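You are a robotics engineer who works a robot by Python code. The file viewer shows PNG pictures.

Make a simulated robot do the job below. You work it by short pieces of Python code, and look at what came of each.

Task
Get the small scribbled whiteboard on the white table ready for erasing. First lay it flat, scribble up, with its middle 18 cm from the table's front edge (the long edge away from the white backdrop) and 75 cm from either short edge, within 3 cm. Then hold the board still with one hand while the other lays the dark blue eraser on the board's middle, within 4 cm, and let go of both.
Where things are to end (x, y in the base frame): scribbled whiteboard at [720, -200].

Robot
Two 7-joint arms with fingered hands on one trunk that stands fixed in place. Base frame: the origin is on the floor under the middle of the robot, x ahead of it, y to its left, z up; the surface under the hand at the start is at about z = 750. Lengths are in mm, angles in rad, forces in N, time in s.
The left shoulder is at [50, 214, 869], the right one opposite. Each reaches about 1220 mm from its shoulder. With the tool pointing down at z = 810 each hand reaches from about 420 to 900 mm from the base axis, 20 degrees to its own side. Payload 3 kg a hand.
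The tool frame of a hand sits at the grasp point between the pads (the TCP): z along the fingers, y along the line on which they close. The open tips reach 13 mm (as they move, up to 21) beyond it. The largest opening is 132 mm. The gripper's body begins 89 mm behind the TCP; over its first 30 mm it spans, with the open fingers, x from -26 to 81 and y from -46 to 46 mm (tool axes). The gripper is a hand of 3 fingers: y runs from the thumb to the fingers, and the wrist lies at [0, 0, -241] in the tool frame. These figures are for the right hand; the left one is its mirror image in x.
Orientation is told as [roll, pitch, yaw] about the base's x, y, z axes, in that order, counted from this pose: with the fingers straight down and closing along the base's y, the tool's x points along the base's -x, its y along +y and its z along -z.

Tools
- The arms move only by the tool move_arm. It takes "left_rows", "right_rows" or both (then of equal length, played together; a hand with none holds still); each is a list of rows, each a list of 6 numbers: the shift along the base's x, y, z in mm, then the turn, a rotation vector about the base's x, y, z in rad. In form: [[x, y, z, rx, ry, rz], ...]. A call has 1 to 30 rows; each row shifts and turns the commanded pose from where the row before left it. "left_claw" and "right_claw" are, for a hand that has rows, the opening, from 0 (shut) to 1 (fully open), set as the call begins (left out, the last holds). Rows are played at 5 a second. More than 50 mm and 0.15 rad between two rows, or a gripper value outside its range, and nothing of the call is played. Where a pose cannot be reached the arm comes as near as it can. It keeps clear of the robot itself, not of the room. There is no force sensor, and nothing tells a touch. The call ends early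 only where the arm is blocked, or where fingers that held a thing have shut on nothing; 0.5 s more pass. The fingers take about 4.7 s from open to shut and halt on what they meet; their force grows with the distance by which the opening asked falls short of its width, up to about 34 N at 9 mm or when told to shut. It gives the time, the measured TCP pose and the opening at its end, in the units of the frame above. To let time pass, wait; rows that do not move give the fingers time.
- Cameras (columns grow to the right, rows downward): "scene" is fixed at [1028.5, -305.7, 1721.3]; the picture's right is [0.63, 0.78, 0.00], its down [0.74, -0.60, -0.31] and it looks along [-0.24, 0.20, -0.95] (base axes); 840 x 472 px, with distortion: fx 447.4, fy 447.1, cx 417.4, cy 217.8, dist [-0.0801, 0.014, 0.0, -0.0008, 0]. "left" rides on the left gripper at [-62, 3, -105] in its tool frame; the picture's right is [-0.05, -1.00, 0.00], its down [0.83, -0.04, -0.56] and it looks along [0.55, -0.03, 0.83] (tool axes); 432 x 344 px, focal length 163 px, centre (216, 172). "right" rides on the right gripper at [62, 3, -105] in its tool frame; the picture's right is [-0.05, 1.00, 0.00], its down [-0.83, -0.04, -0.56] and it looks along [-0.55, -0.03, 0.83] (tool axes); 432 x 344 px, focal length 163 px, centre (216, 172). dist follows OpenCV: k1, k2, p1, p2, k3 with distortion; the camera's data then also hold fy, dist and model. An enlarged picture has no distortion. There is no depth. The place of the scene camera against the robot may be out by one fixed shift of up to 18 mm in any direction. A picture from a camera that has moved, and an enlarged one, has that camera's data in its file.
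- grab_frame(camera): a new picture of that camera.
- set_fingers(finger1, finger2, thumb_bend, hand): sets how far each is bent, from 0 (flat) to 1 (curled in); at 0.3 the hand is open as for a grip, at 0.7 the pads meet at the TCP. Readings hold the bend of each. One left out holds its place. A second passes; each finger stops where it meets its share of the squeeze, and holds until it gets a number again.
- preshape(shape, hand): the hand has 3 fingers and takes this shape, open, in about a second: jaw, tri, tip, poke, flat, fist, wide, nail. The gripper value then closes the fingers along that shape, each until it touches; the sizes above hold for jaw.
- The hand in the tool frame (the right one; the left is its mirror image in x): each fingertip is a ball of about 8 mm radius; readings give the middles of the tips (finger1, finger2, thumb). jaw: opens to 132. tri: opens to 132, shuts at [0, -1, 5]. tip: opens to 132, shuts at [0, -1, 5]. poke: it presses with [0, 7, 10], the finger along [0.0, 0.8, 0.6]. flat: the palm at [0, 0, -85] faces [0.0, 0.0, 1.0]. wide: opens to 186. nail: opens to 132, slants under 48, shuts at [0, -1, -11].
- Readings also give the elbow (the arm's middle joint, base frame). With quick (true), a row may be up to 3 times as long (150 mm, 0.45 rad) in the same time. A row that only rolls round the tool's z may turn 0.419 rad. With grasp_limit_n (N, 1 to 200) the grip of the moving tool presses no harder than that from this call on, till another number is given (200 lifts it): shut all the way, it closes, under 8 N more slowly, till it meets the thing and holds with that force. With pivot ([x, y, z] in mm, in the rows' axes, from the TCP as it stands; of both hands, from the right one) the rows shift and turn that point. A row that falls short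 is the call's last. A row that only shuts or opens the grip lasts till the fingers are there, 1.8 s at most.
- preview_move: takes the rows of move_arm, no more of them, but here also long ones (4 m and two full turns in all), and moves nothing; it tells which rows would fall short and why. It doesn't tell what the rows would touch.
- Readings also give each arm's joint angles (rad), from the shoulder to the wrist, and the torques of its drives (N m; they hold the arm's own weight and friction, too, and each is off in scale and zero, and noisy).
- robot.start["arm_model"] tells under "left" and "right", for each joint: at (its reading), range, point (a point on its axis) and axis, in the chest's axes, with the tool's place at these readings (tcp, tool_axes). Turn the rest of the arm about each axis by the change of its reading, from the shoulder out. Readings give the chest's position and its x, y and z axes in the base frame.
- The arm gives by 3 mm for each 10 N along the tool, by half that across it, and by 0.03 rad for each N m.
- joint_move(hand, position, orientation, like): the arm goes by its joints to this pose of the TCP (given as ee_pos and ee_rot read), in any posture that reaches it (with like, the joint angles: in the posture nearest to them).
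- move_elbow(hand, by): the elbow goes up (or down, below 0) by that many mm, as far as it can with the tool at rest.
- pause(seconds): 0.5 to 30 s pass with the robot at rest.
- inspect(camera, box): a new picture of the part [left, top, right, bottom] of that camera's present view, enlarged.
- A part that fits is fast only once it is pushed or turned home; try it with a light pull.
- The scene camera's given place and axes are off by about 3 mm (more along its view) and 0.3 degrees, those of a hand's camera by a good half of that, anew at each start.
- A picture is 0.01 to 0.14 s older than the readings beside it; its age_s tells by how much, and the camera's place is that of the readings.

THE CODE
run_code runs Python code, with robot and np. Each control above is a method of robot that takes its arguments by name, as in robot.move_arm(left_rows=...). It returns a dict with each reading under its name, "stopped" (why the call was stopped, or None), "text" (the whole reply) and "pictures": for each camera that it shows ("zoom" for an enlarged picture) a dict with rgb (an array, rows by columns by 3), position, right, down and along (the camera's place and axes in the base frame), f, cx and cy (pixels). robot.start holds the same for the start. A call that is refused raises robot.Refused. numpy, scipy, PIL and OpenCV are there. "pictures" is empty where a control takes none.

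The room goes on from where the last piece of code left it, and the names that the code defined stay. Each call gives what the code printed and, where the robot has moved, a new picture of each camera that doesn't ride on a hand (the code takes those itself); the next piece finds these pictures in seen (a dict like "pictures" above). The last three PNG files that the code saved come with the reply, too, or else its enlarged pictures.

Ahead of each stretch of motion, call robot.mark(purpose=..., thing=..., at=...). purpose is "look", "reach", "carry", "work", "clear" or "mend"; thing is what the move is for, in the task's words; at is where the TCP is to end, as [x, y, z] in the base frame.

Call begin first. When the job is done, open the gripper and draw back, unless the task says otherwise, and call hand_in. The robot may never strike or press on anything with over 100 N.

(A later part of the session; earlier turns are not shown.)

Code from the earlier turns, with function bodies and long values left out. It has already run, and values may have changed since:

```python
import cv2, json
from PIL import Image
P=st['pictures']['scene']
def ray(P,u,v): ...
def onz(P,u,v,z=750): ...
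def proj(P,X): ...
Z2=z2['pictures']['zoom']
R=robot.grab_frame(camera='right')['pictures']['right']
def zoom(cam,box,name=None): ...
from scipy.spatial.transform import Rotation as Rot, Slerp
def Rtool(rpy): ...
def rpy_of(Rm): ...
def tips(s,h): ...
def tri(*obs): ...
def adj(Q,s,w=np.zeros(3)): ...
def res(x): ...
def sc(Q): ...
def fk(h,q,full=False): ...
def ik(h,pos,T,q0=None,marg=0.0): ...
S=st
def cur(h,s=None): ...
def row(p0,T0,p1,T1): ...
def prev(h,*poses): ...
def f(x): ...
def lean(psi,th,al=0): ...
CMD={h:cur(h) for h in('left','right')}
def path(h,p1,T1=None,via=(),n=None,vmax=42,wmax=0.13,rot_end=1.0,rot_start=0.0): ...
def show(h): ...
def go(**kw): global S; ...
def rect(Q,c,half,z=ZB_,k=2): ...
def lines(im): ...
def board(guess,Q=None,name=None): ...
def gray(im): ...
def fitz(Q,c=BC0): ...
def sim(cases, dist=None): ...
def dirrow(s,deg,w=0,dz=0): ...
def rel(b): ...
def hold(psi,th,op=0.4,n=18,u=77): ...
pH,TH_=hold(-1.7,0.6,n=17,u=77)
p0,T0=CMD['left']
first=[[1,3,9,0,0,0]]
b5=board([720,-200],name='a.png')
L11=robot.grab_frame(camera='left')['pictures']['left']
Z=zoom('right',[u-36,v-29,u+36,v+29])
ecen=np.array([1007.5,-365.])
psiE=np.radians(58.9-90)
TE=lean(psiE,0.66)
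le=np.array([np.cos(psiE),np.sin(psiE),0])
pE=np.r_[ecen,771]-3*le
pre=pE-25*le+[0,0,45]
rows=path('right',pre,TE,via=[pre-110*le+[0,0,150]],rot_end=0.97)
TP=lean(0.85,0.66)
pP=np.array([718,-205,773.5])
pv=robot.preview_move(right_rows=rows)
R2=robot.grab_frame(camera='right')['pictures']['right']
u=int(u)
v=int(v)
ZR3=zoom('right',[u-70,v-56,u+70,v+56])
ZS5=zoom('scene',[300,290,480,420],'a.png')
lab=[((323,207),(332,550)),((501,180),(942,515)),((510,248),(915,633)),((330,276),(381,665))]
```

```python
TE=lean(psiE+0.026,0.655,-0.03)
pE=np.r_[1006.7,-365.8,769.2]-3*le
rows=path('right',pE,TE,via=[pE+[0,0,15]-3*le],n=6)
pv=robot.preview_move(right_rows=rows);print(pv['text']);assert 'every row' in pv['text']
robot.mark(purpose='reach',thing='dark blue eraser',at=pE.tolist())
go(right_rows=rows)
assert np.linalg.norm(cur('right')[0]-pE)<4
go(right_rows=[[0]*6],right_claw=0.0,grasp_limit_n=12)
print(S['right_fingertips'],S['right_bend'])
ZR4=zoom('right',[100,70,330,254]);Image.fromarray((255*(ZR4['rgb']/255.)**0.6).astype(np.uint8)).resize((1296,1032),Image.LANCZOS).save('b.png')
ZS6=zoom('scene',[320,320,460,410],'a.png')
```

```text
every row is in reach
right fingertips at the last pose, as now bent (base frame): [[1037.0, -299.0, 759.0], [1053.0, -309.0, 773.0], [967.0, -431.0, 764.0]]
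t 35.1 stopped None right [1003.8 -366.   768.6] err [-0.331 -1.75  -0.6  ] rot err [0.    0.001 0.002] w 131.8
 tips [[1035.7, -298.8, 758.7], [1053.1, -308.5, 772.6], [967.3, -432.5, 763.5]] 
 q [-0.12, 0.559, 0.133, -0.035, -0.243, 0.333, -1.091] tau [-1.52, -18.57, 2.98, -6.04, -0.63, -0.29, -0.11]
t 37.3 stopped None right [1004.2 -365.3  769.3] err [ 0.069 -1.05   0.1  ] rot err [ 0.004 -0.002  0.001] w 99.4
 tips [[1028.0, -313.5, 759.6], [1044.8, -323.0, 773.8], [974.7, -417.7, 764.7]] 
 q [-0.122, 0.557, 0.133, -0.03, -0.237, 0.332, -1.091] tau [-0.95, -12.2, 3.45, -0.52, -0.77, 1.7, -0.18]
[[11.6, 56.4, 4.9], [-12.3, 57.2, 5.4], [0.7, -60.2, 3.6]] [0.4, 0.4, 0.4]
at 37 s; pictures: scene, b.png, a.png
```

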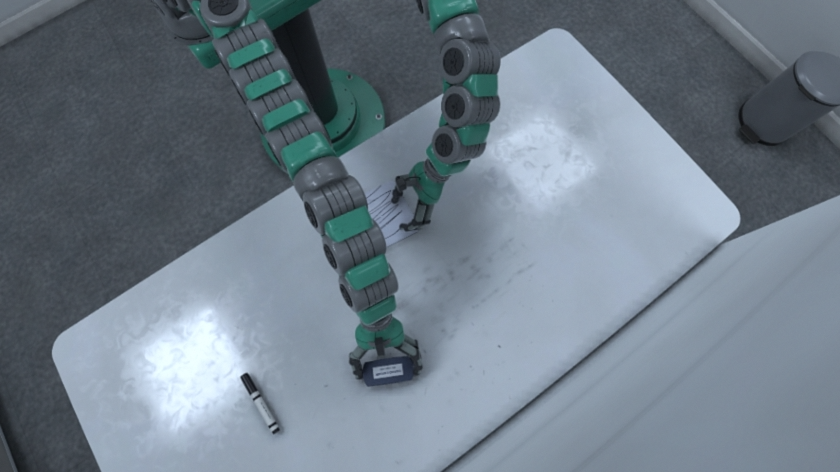

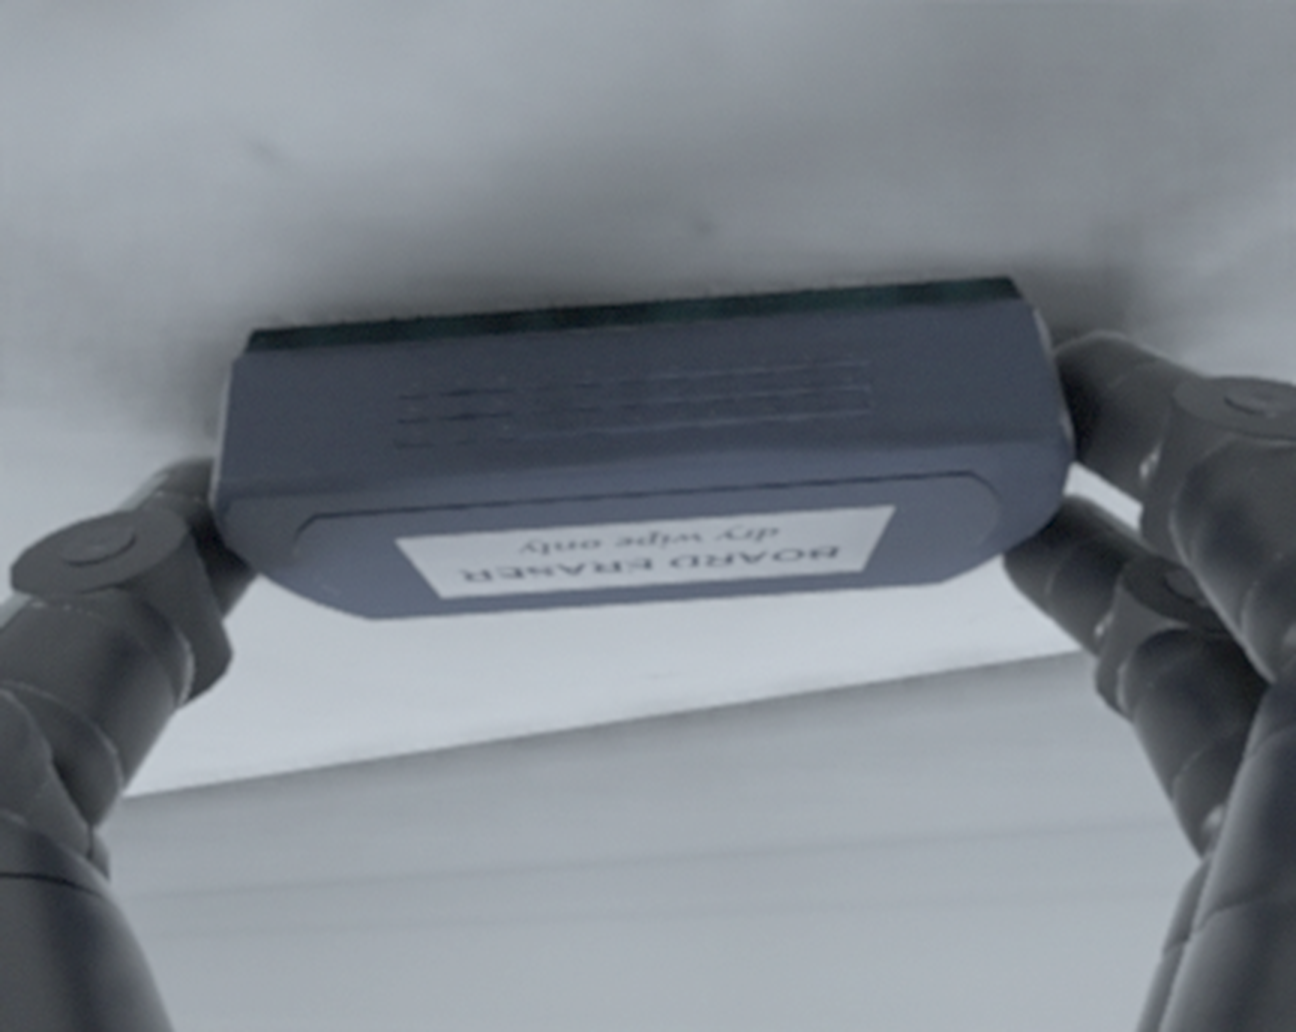

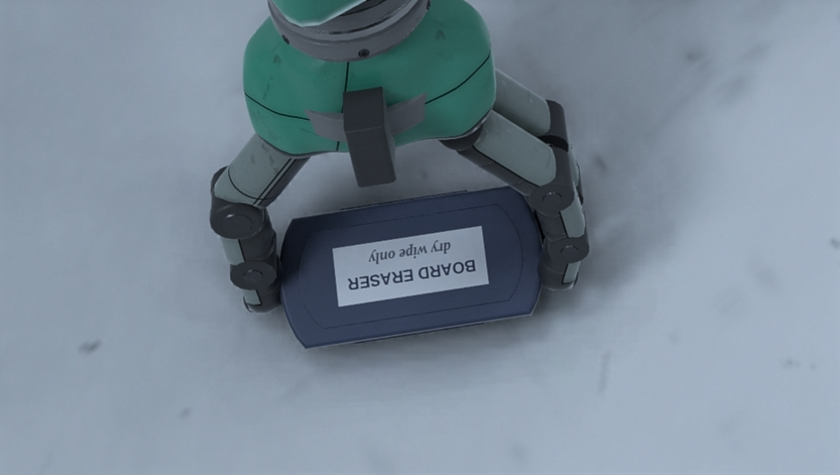

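```python
robot.mark(purpose='carry',thing='dark blue eraser',at=[720,-204,772])
go(right_rows=[[0,0,3,0,0,0],[-1,0,7,0,0,0],[-2,1,8,0,0,0],[-3,1,5,0,0,0]])
print(S['right_fingertips'],S['right_bend'])
ZR5=zoom('right',[100,70,330,254]);Image.fromarray((255*(ZR5['rgb']/255.)**0.6).astype(np.uint8)).resize((1296,1032),Image.LANCZOS).save('b.png')
p0,T0=CMD['right']
for psi in (0.75,0.85,0.95):
    TP=lean(psi,0.655,-0.03);pP=np.array([720,-204,771.7])
    rows=path('right',pP+[0,0,10],TP,via=[p0+[-80,10,55],pP+[-5,-50,65]],rot_end=0.97)
    print(psi,len(rows),robot.preview_move(right_rows=rows+[[0,0,-12,0,0,0],[-30,-40,70,0,0,0]])['text'].split('\n')[0])
```

```text
t 38.7 stopped None right [ 997.9 -365.1  792.2] err [-0.231 -2.85   0.   ] rot err [-0.    -0.     0.003] w 98.8
 tips [[1021.6, -313.3, 782.3], [1038.4, -322.7, 796.5], [968.5, -417.6, 787.8]] 
 q [-0.155, 0.525, 0.155, 0.003, -0.269, 0.316, -1.089] tau [-0.65, -19.45, 1.85, -5.96, -0.61, -0.79, -0.11]
[[11.6, 56.4, 4.9], [-12.3, 57.2, 5.4], [0.7, -60.2, 3.6]] [0.41, 0.4, 0.4]
0.75 14 every row is in reach
0.85 15 every row is in reach
0.95 16 right hand would fall short: row 17 (row 17: joint 3, 7 at its end (1 is at the shoulder); short by 12.0 mm and 0.0 rad; another posture of the arm reaches the last pose)
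at 39 s; pictures: scene, b.png
```

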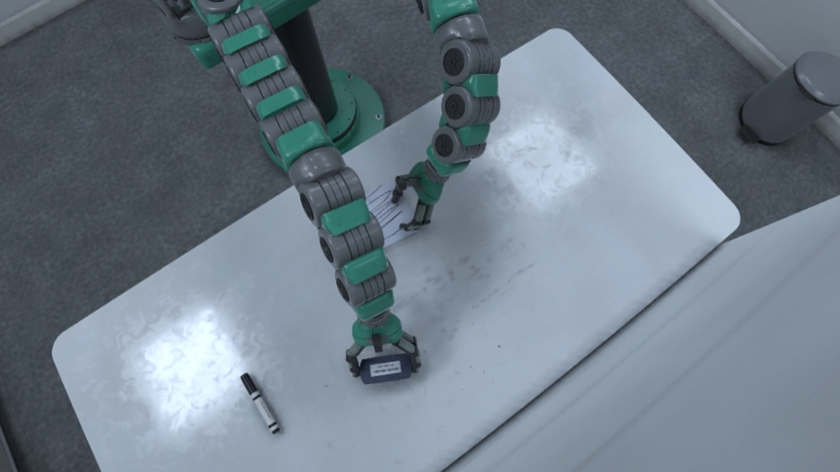

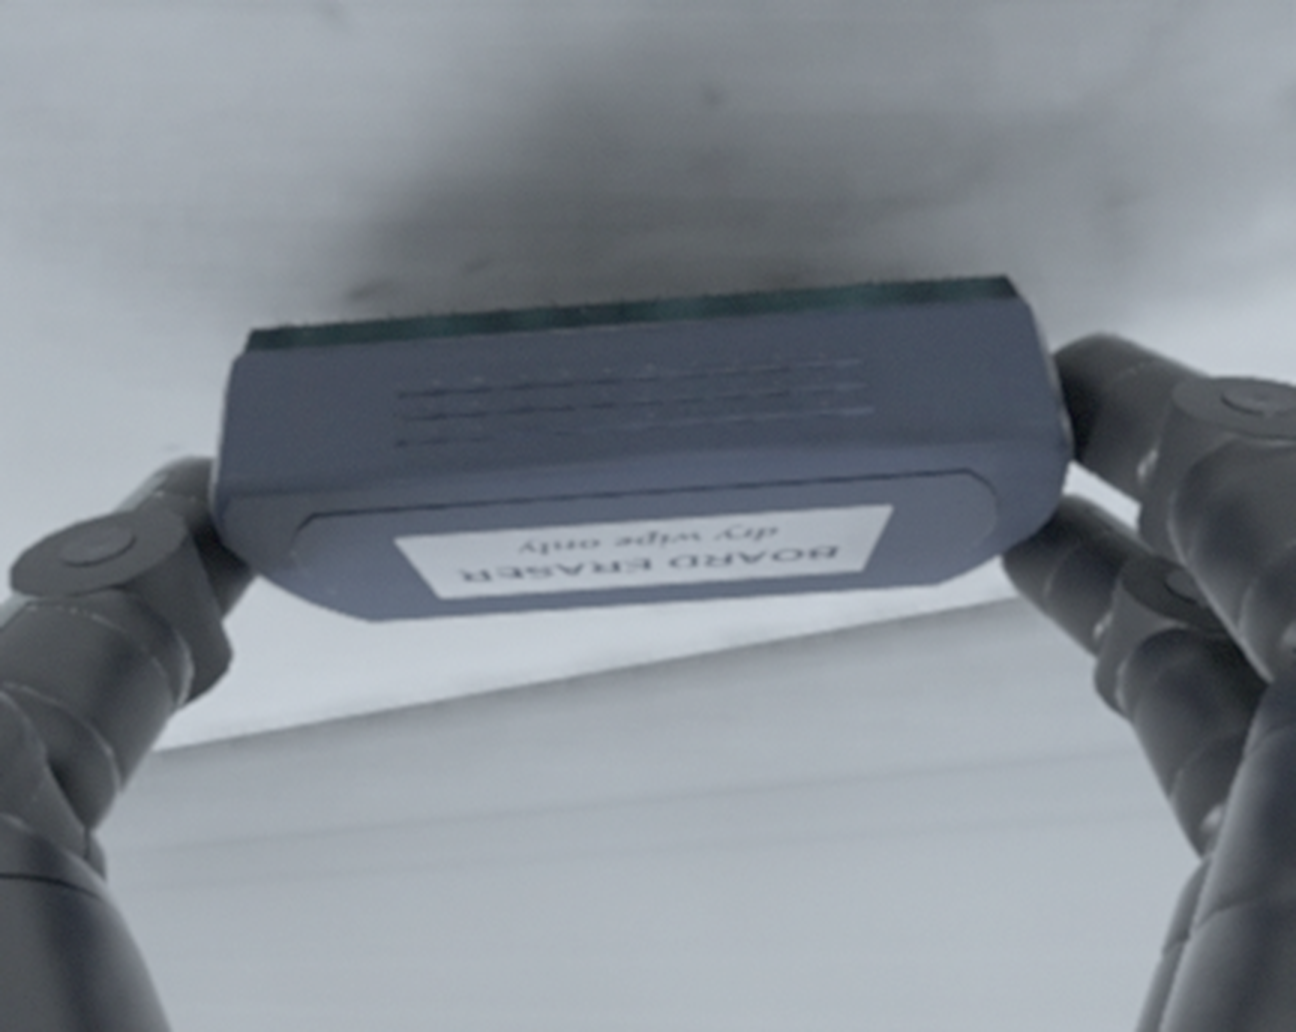

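```python
TP=lean(0.8,0.655,-0.03);pP=np.array([719.5,-201.5,771.7])
rows=path('right',pP+[0,0,8],TP,via=[p0+[-110,0,50],pP+[-5,-65,60]],n=16,rot_end=0.97)
pl,Tl=cur('left');LP=np.array([pl+Tl@np.array(a) for a in ([-12,34,5],[12,34,5],[0,-34,4],[-12,62,-35],[0,-62,-35],[-68,0,-100],[0,0,-115])])
RPt=np.array([[12,57,5],[-12,57,5],[0,-60,4],[-12,70,-35],[0,-70,-35],[-18,45,12],[-18,-45,12],[-45,0,-90],[0,0,-115]])
p,T=CMD['right'];ds=[]
for r in rows:
    p=p+r[:3];T=Rot.from_rotvec(r[3:]).as_matrix()@T
    ds.append(np.linalg.norm((p+RPt@T.T)[:,None]-LP,axis=-1).min())
print(np.round(ds));assert min(ds)>28
pv=robot.preview_move(right_rows=rows+[[0,0,-10,0,0,0]]);assert 'every row' in pv['text'],pv['text']
robot.mark(purpose='carry',thing='dark blue eraser',at=pP.tolist())
go(right_rows=rows);show('left')
print(board([720,-200],name='a.png'))
L12=robot.grab_frame(camera='left')['pictures']['left']
Image.fromarray(L12['rgb']).resize((864,688),Image.LANCZOS).save('l.png')
ZR6=zoom('right',[100,70,330,254]);Image.fromarray((255*(ZR6['rgb']/255.)**0.6).astype(np.uint8)).resize((1296,1032),Image.LANCZOS).save('b.png')
```

```text
[237. 234. 224. 200. 175. 149. 128. 108.  92.  82.  75.  74.  63.  52.
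  45.  39.]
t 42.4 stopped None right [ 719.7 -202.5  779.5] err [ 0.2 -1.  -0.2] rot err [-0.001 -0.    -0.006] w 98.7
 tips [[675.9, -166.8, 769.5], [689.1, -152.2, 782.1], [762.8, -244.5, 775.2]] 
 q [-0.253, 0.236, 0.579, 0.387, -0.281, 0.148, -2.82] tau [-0.36, -10.87, -4.0, -1.8, 0.64, -0.24, -0.05]
t 42.4 stopped None left [ 754.  -130.3  770.5] err [0.611 0.123 2.541] rot err [ 0.004  0.002 -0.003] w 52.4
 tips [[782.5, -151.1, 776.0], [790.2, -132.1, 762.5], [720.2, -124.2, 763.6]] 
 q [0.208, 0.454, -0.295, 0.108, 0.74, 0.415, -0.131] tau [0.85, -12.57, 1.72, 7.31, -0.36, 0.05, -0.2]
(array([ 721.5, -200. ]), np.float64(-17.5), 0.57)
at 42 s; pictures: scene, a.png, l.png, b.png
```

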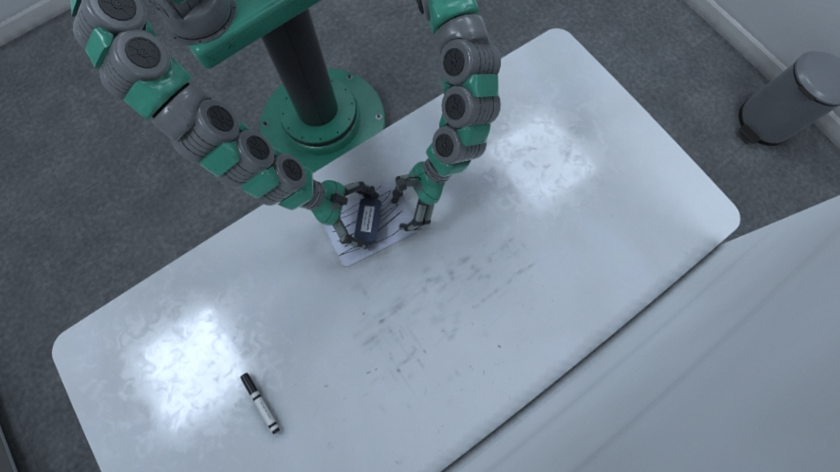

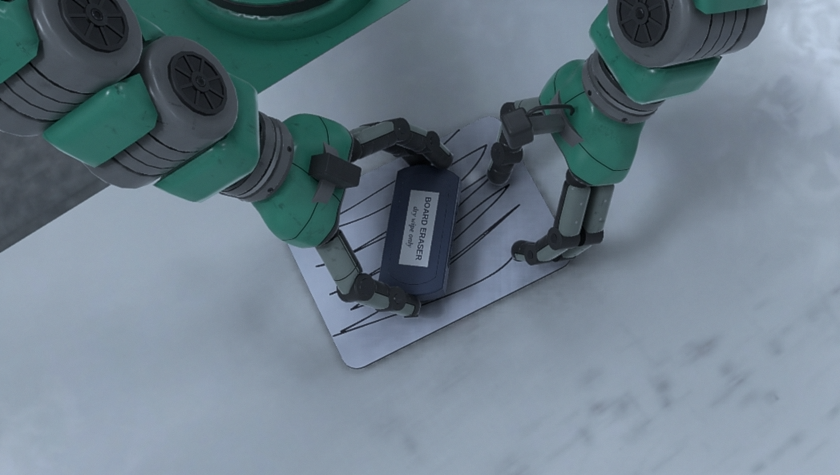

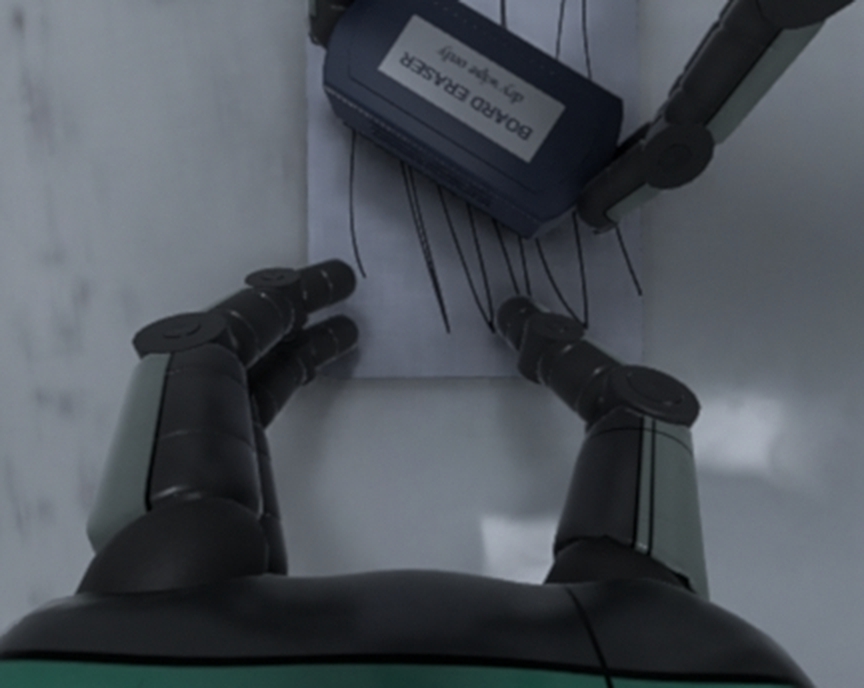

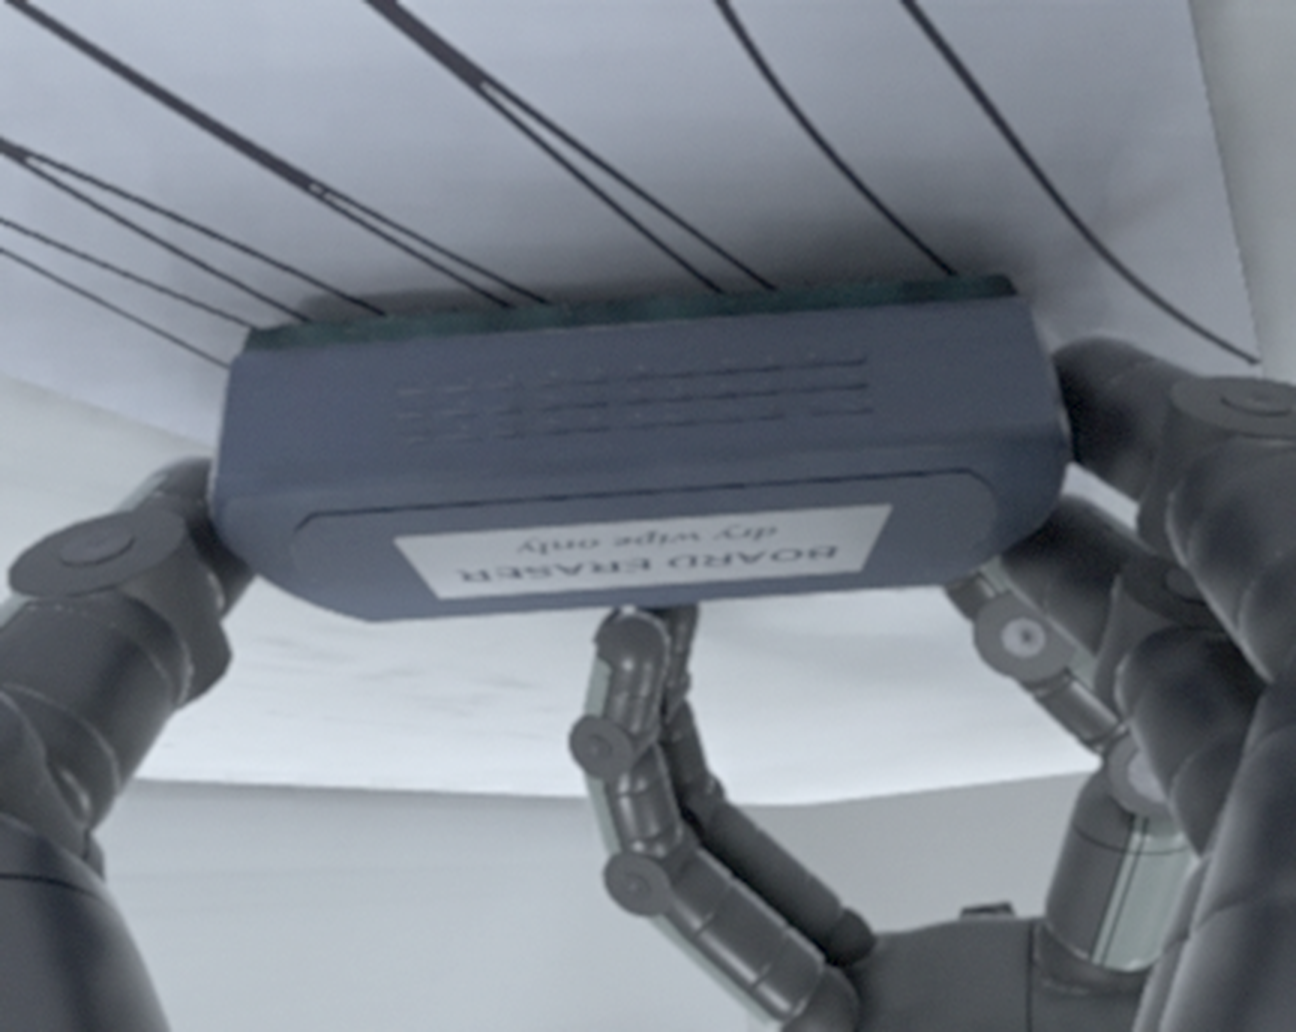

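```python
robot.mark(purpose='carry',thing='dark blue eraser',at=pP.tolist())
go(right_rows=[[0,0,-2,0,0,0],[0,0,-3,0,0,0],[0,0,-2,0,0,0],[0,0,-1,0,0,0]]);show('left')
ZR7=zoom('right',[100,70,330,254]);Image.fromarray((255*(ZR7['rgb']/255.)**0.6).astype(np.uint8)).resize((1296,1032),Image.LANCZOS).save('b.png')
```

```text
t 43.4 stopped None right [ 718.6 -201.8  772.9] err [-0.9 -0.3  1.2] rot err [ 0.002  0.004 -0.007] w 98.7
 tips [[674.6, -165.2, 763.0], [688.1, -151.5, 775.8], [761.6, -243.8, 768.2]] 
 q [-0.232, 0.244, 0.559, 0.391, -0.192, 0.143, -2.882] tau [-0.69, -5.45, -3.14, -1.68, -0.09, -0.97, -0.29]
t 43.4 stopped None left [ 754.2 -130.6  770.3] err [ 0.811 -0.177  2.341] rot err [ 0.003  0.002 -0.003] w 53.2
 tips [[782.7, -151.4, 775.8], [790.4, -132.4, 762.3], [719.0, -124.1, 763.7]] 
 q [0.208, 0.454, -0.297, 0.108, 0.742, 0.415, -0.131] tau [1.3, -12.9, 1.29, 7.41, -0.11, 0.65, -0.22]
at 43 s; pictures: scene, b.png
```

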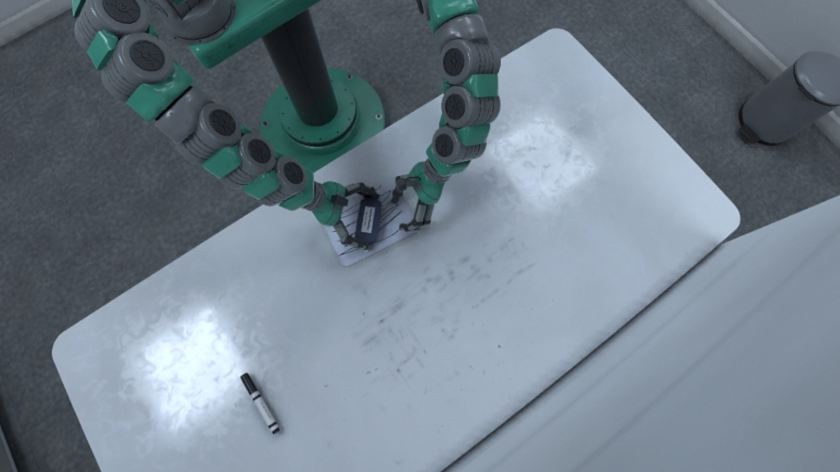

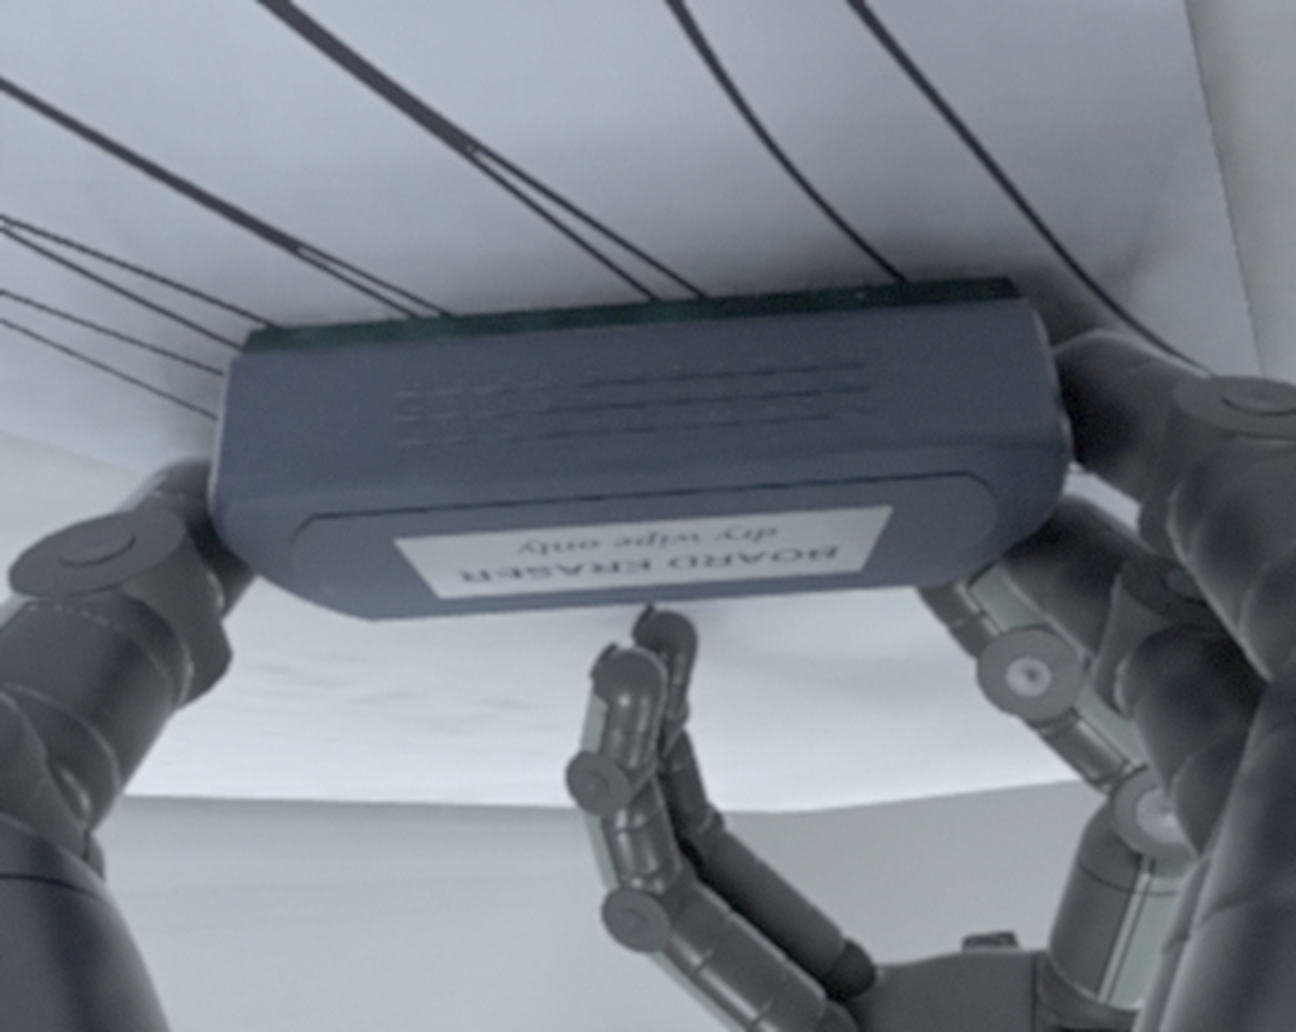

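```python
p0,T0=CMD['right'];pR=np.array([640,-350,920.]);TR=lean(0.45,0.45)
rowsR=path('right',pR,TR,via=[p0+[-18,-19,75]],n=9,rot_start=0.25)
pv=robot.preview_move(right_rows=rowsR);assert 'every row' in pv['text'],pv['text']
robot.mark(purpose='clear',thing='dark blue eraser',at=pR.tolist())
go(right_rows=[[0]*6],right_claw=1.0)
assert S['right_grip_width']>122
go(right_rows=rowsR);show('left')
print(board([720,-200],name='a.png'))
```

```text
t 45.1 stopped None right [ 718.8 -203.1  771.4] err [-0.7 -1.6 -0.3] rot err [-0.001  0.001 -0.007] w 131.7
 tips [[662.4, -155.2, 761.4], [676.0, -140.6, 775.7], [772.9, -255.5, 767.5]] 
 q [-0.23, 0.244, 0.559, 0.393, -0.194, 0.14, -2.883] tau [-0.81, -10.77, -4.66, -2.23, 0.53, 0.06, -0.06]
t 47.5 stopped None right [ 640.2 -350.7  918.4] err [ 0.2 -0.7 -1.6] rot err [ 0.     0.001 -0.007] w 131.6
 tips [[600.2, -288.3, 908.9], [620.0, -277.6, 918.8], [674.2, -418.0, 915.4]] 
 q [0.197, 0.138, 0.272, 0.45, -0.236, 0.199, -2.346] tau [-1.6, -10.91, -1.19, -3.02, 0.53, -0.11, -0.04]
t 47.5 stopped None left [ 754.  -130.6  770.3] err [ 0.611 -0.177  2.341] rot err [ 0.004  0.003 -0.005] w 52.7
 tips [[782.5, -151.5, 775.7], [790.2, -132.7, 762.4], [720.0, -123.1, 763.1]] 
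 q [0.208, 0.454, -0.297, 0.108, 0.742, 0.415, -0.131] tau [1.38, -13.28, 1.84, 6.4, -0.19, 0.14, -0.21]
(array([ 721.5, -200. ]), np.float64(-17.5), 0.75)
at 47 s; pictures: scene, a.png
```

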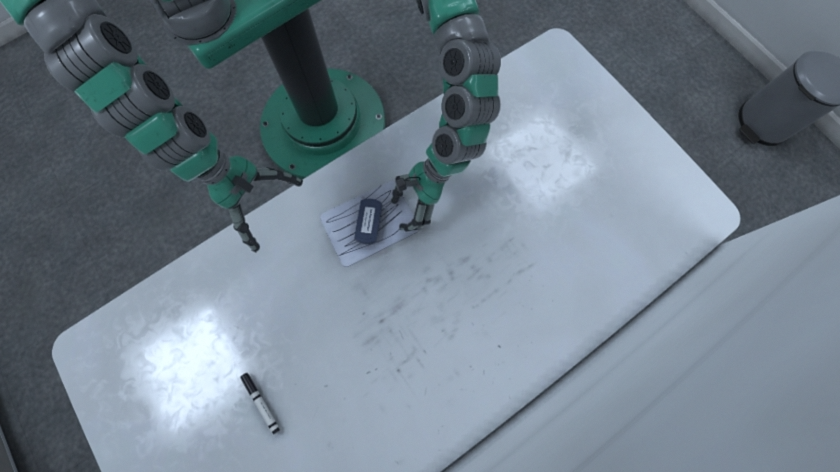

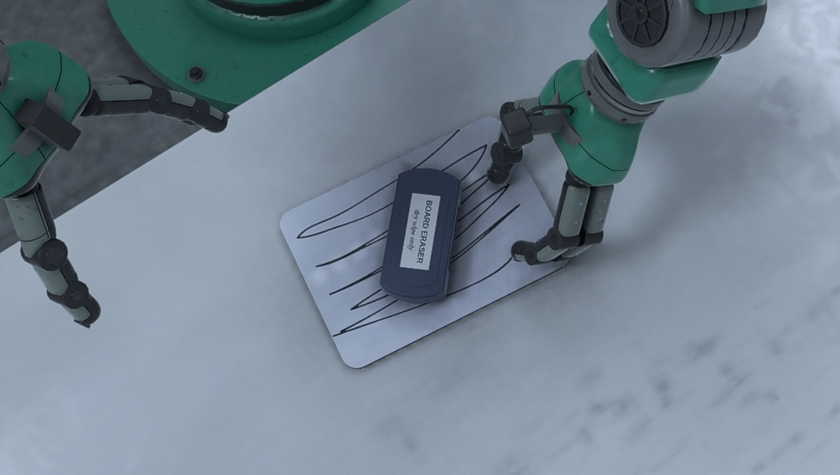

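```python
p0,T0=CMD['left'];pL_=np.array([700,40,920.])
CMD['left']=(p0+[0,0,7],T0)
rows=[[0,0,7,0,0,0]]+path('left',pL_,lean(-1.3,0.42,-0.1),via=[p0+[0,25,80]],n=12,rot_start=0.2)
CMD['left']=(p0,T0)
pv=robot.preview_move(left_rows=rows);assert 'every row' in pv['text'],pv['text']
robot.mark(purpose='clear',thing='scribbled whiteboard',at=pL_.tolist())
go(left_rows=rows,left_claw=1.0)
ZF=sc(zoom('scene',[290,165,450,280],'a.png'))
bf=board([720,-200],Q=ZF);print('board',bf)
m=cv2.morphologyEx((gray(ZF['rgb'])<95).astype(np.uint8),cv2.MORPH_OPEN,np.ones((9,9),np.uint8))
uv=proj(ZF,[720,-200,770])
c=[c for c in cv2.findContours(m,cv2.RETR_EXTERNAL,cv2.CHAIN_APPROX_NONE)[0] if cv2.pointPolygonTest(c,tuple(map(float,uv)),False)>0][0]
M=cv2.moments(c);ef=onz(ZF,M['m10']/M['m00'],M['m01']/M['m00'],764);print('eraser',ef,np.linalg.norm(ef[:2]-bf[0]))
e0,e1=onz(sc(P),65,331)[:2],onz(sc(P),545,32)[:2];t=(e1-e0)/np.linalg.norm(e1-e0)
print('front',(bf[0]-e0)@[t[1],-t[0]],'left',(onz(sc(P),735,205)[:2]-bf[0])@t,'right',(bf[0]-onz(sc(P),100,470)[:2])@t)
```

```text
t 50.5 stopped None left [699.4  39.6 919.4] err [-0.6 -0.4 -0.6] rot err [-0.001  0.002  0.   ] w 131.3
 tips [[774.0, 40.0, 922.3], [771.0, 62.5, 911.7], [626.0, 25.0, 912.9]] 
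 q [0.223, 0.222, -0.258, 0.314, 0.887, 0.379, -0.07] tau [2.0, -26.02, 4.82, -5.08, 0.8, -0.13, -0.08]
board (array([ 721.5, -200. ]), np.float64(-17.5), 0.81)
eraser [ 721.7   -197.211  764.   ] 2.795945166135887
front 184.0870636855106 left 748.4350795490417 right 752.7710242707628
at 50 s; pictures: scene, a.png
```

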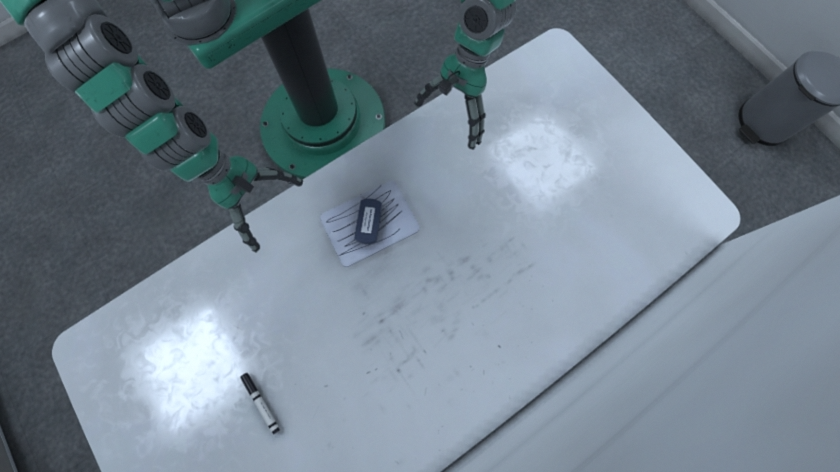

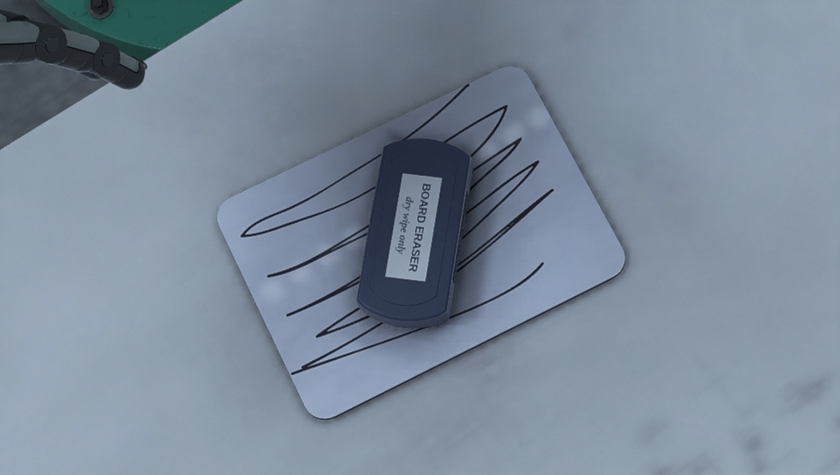

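Request:
hand_in()

```text
Handed in.
```

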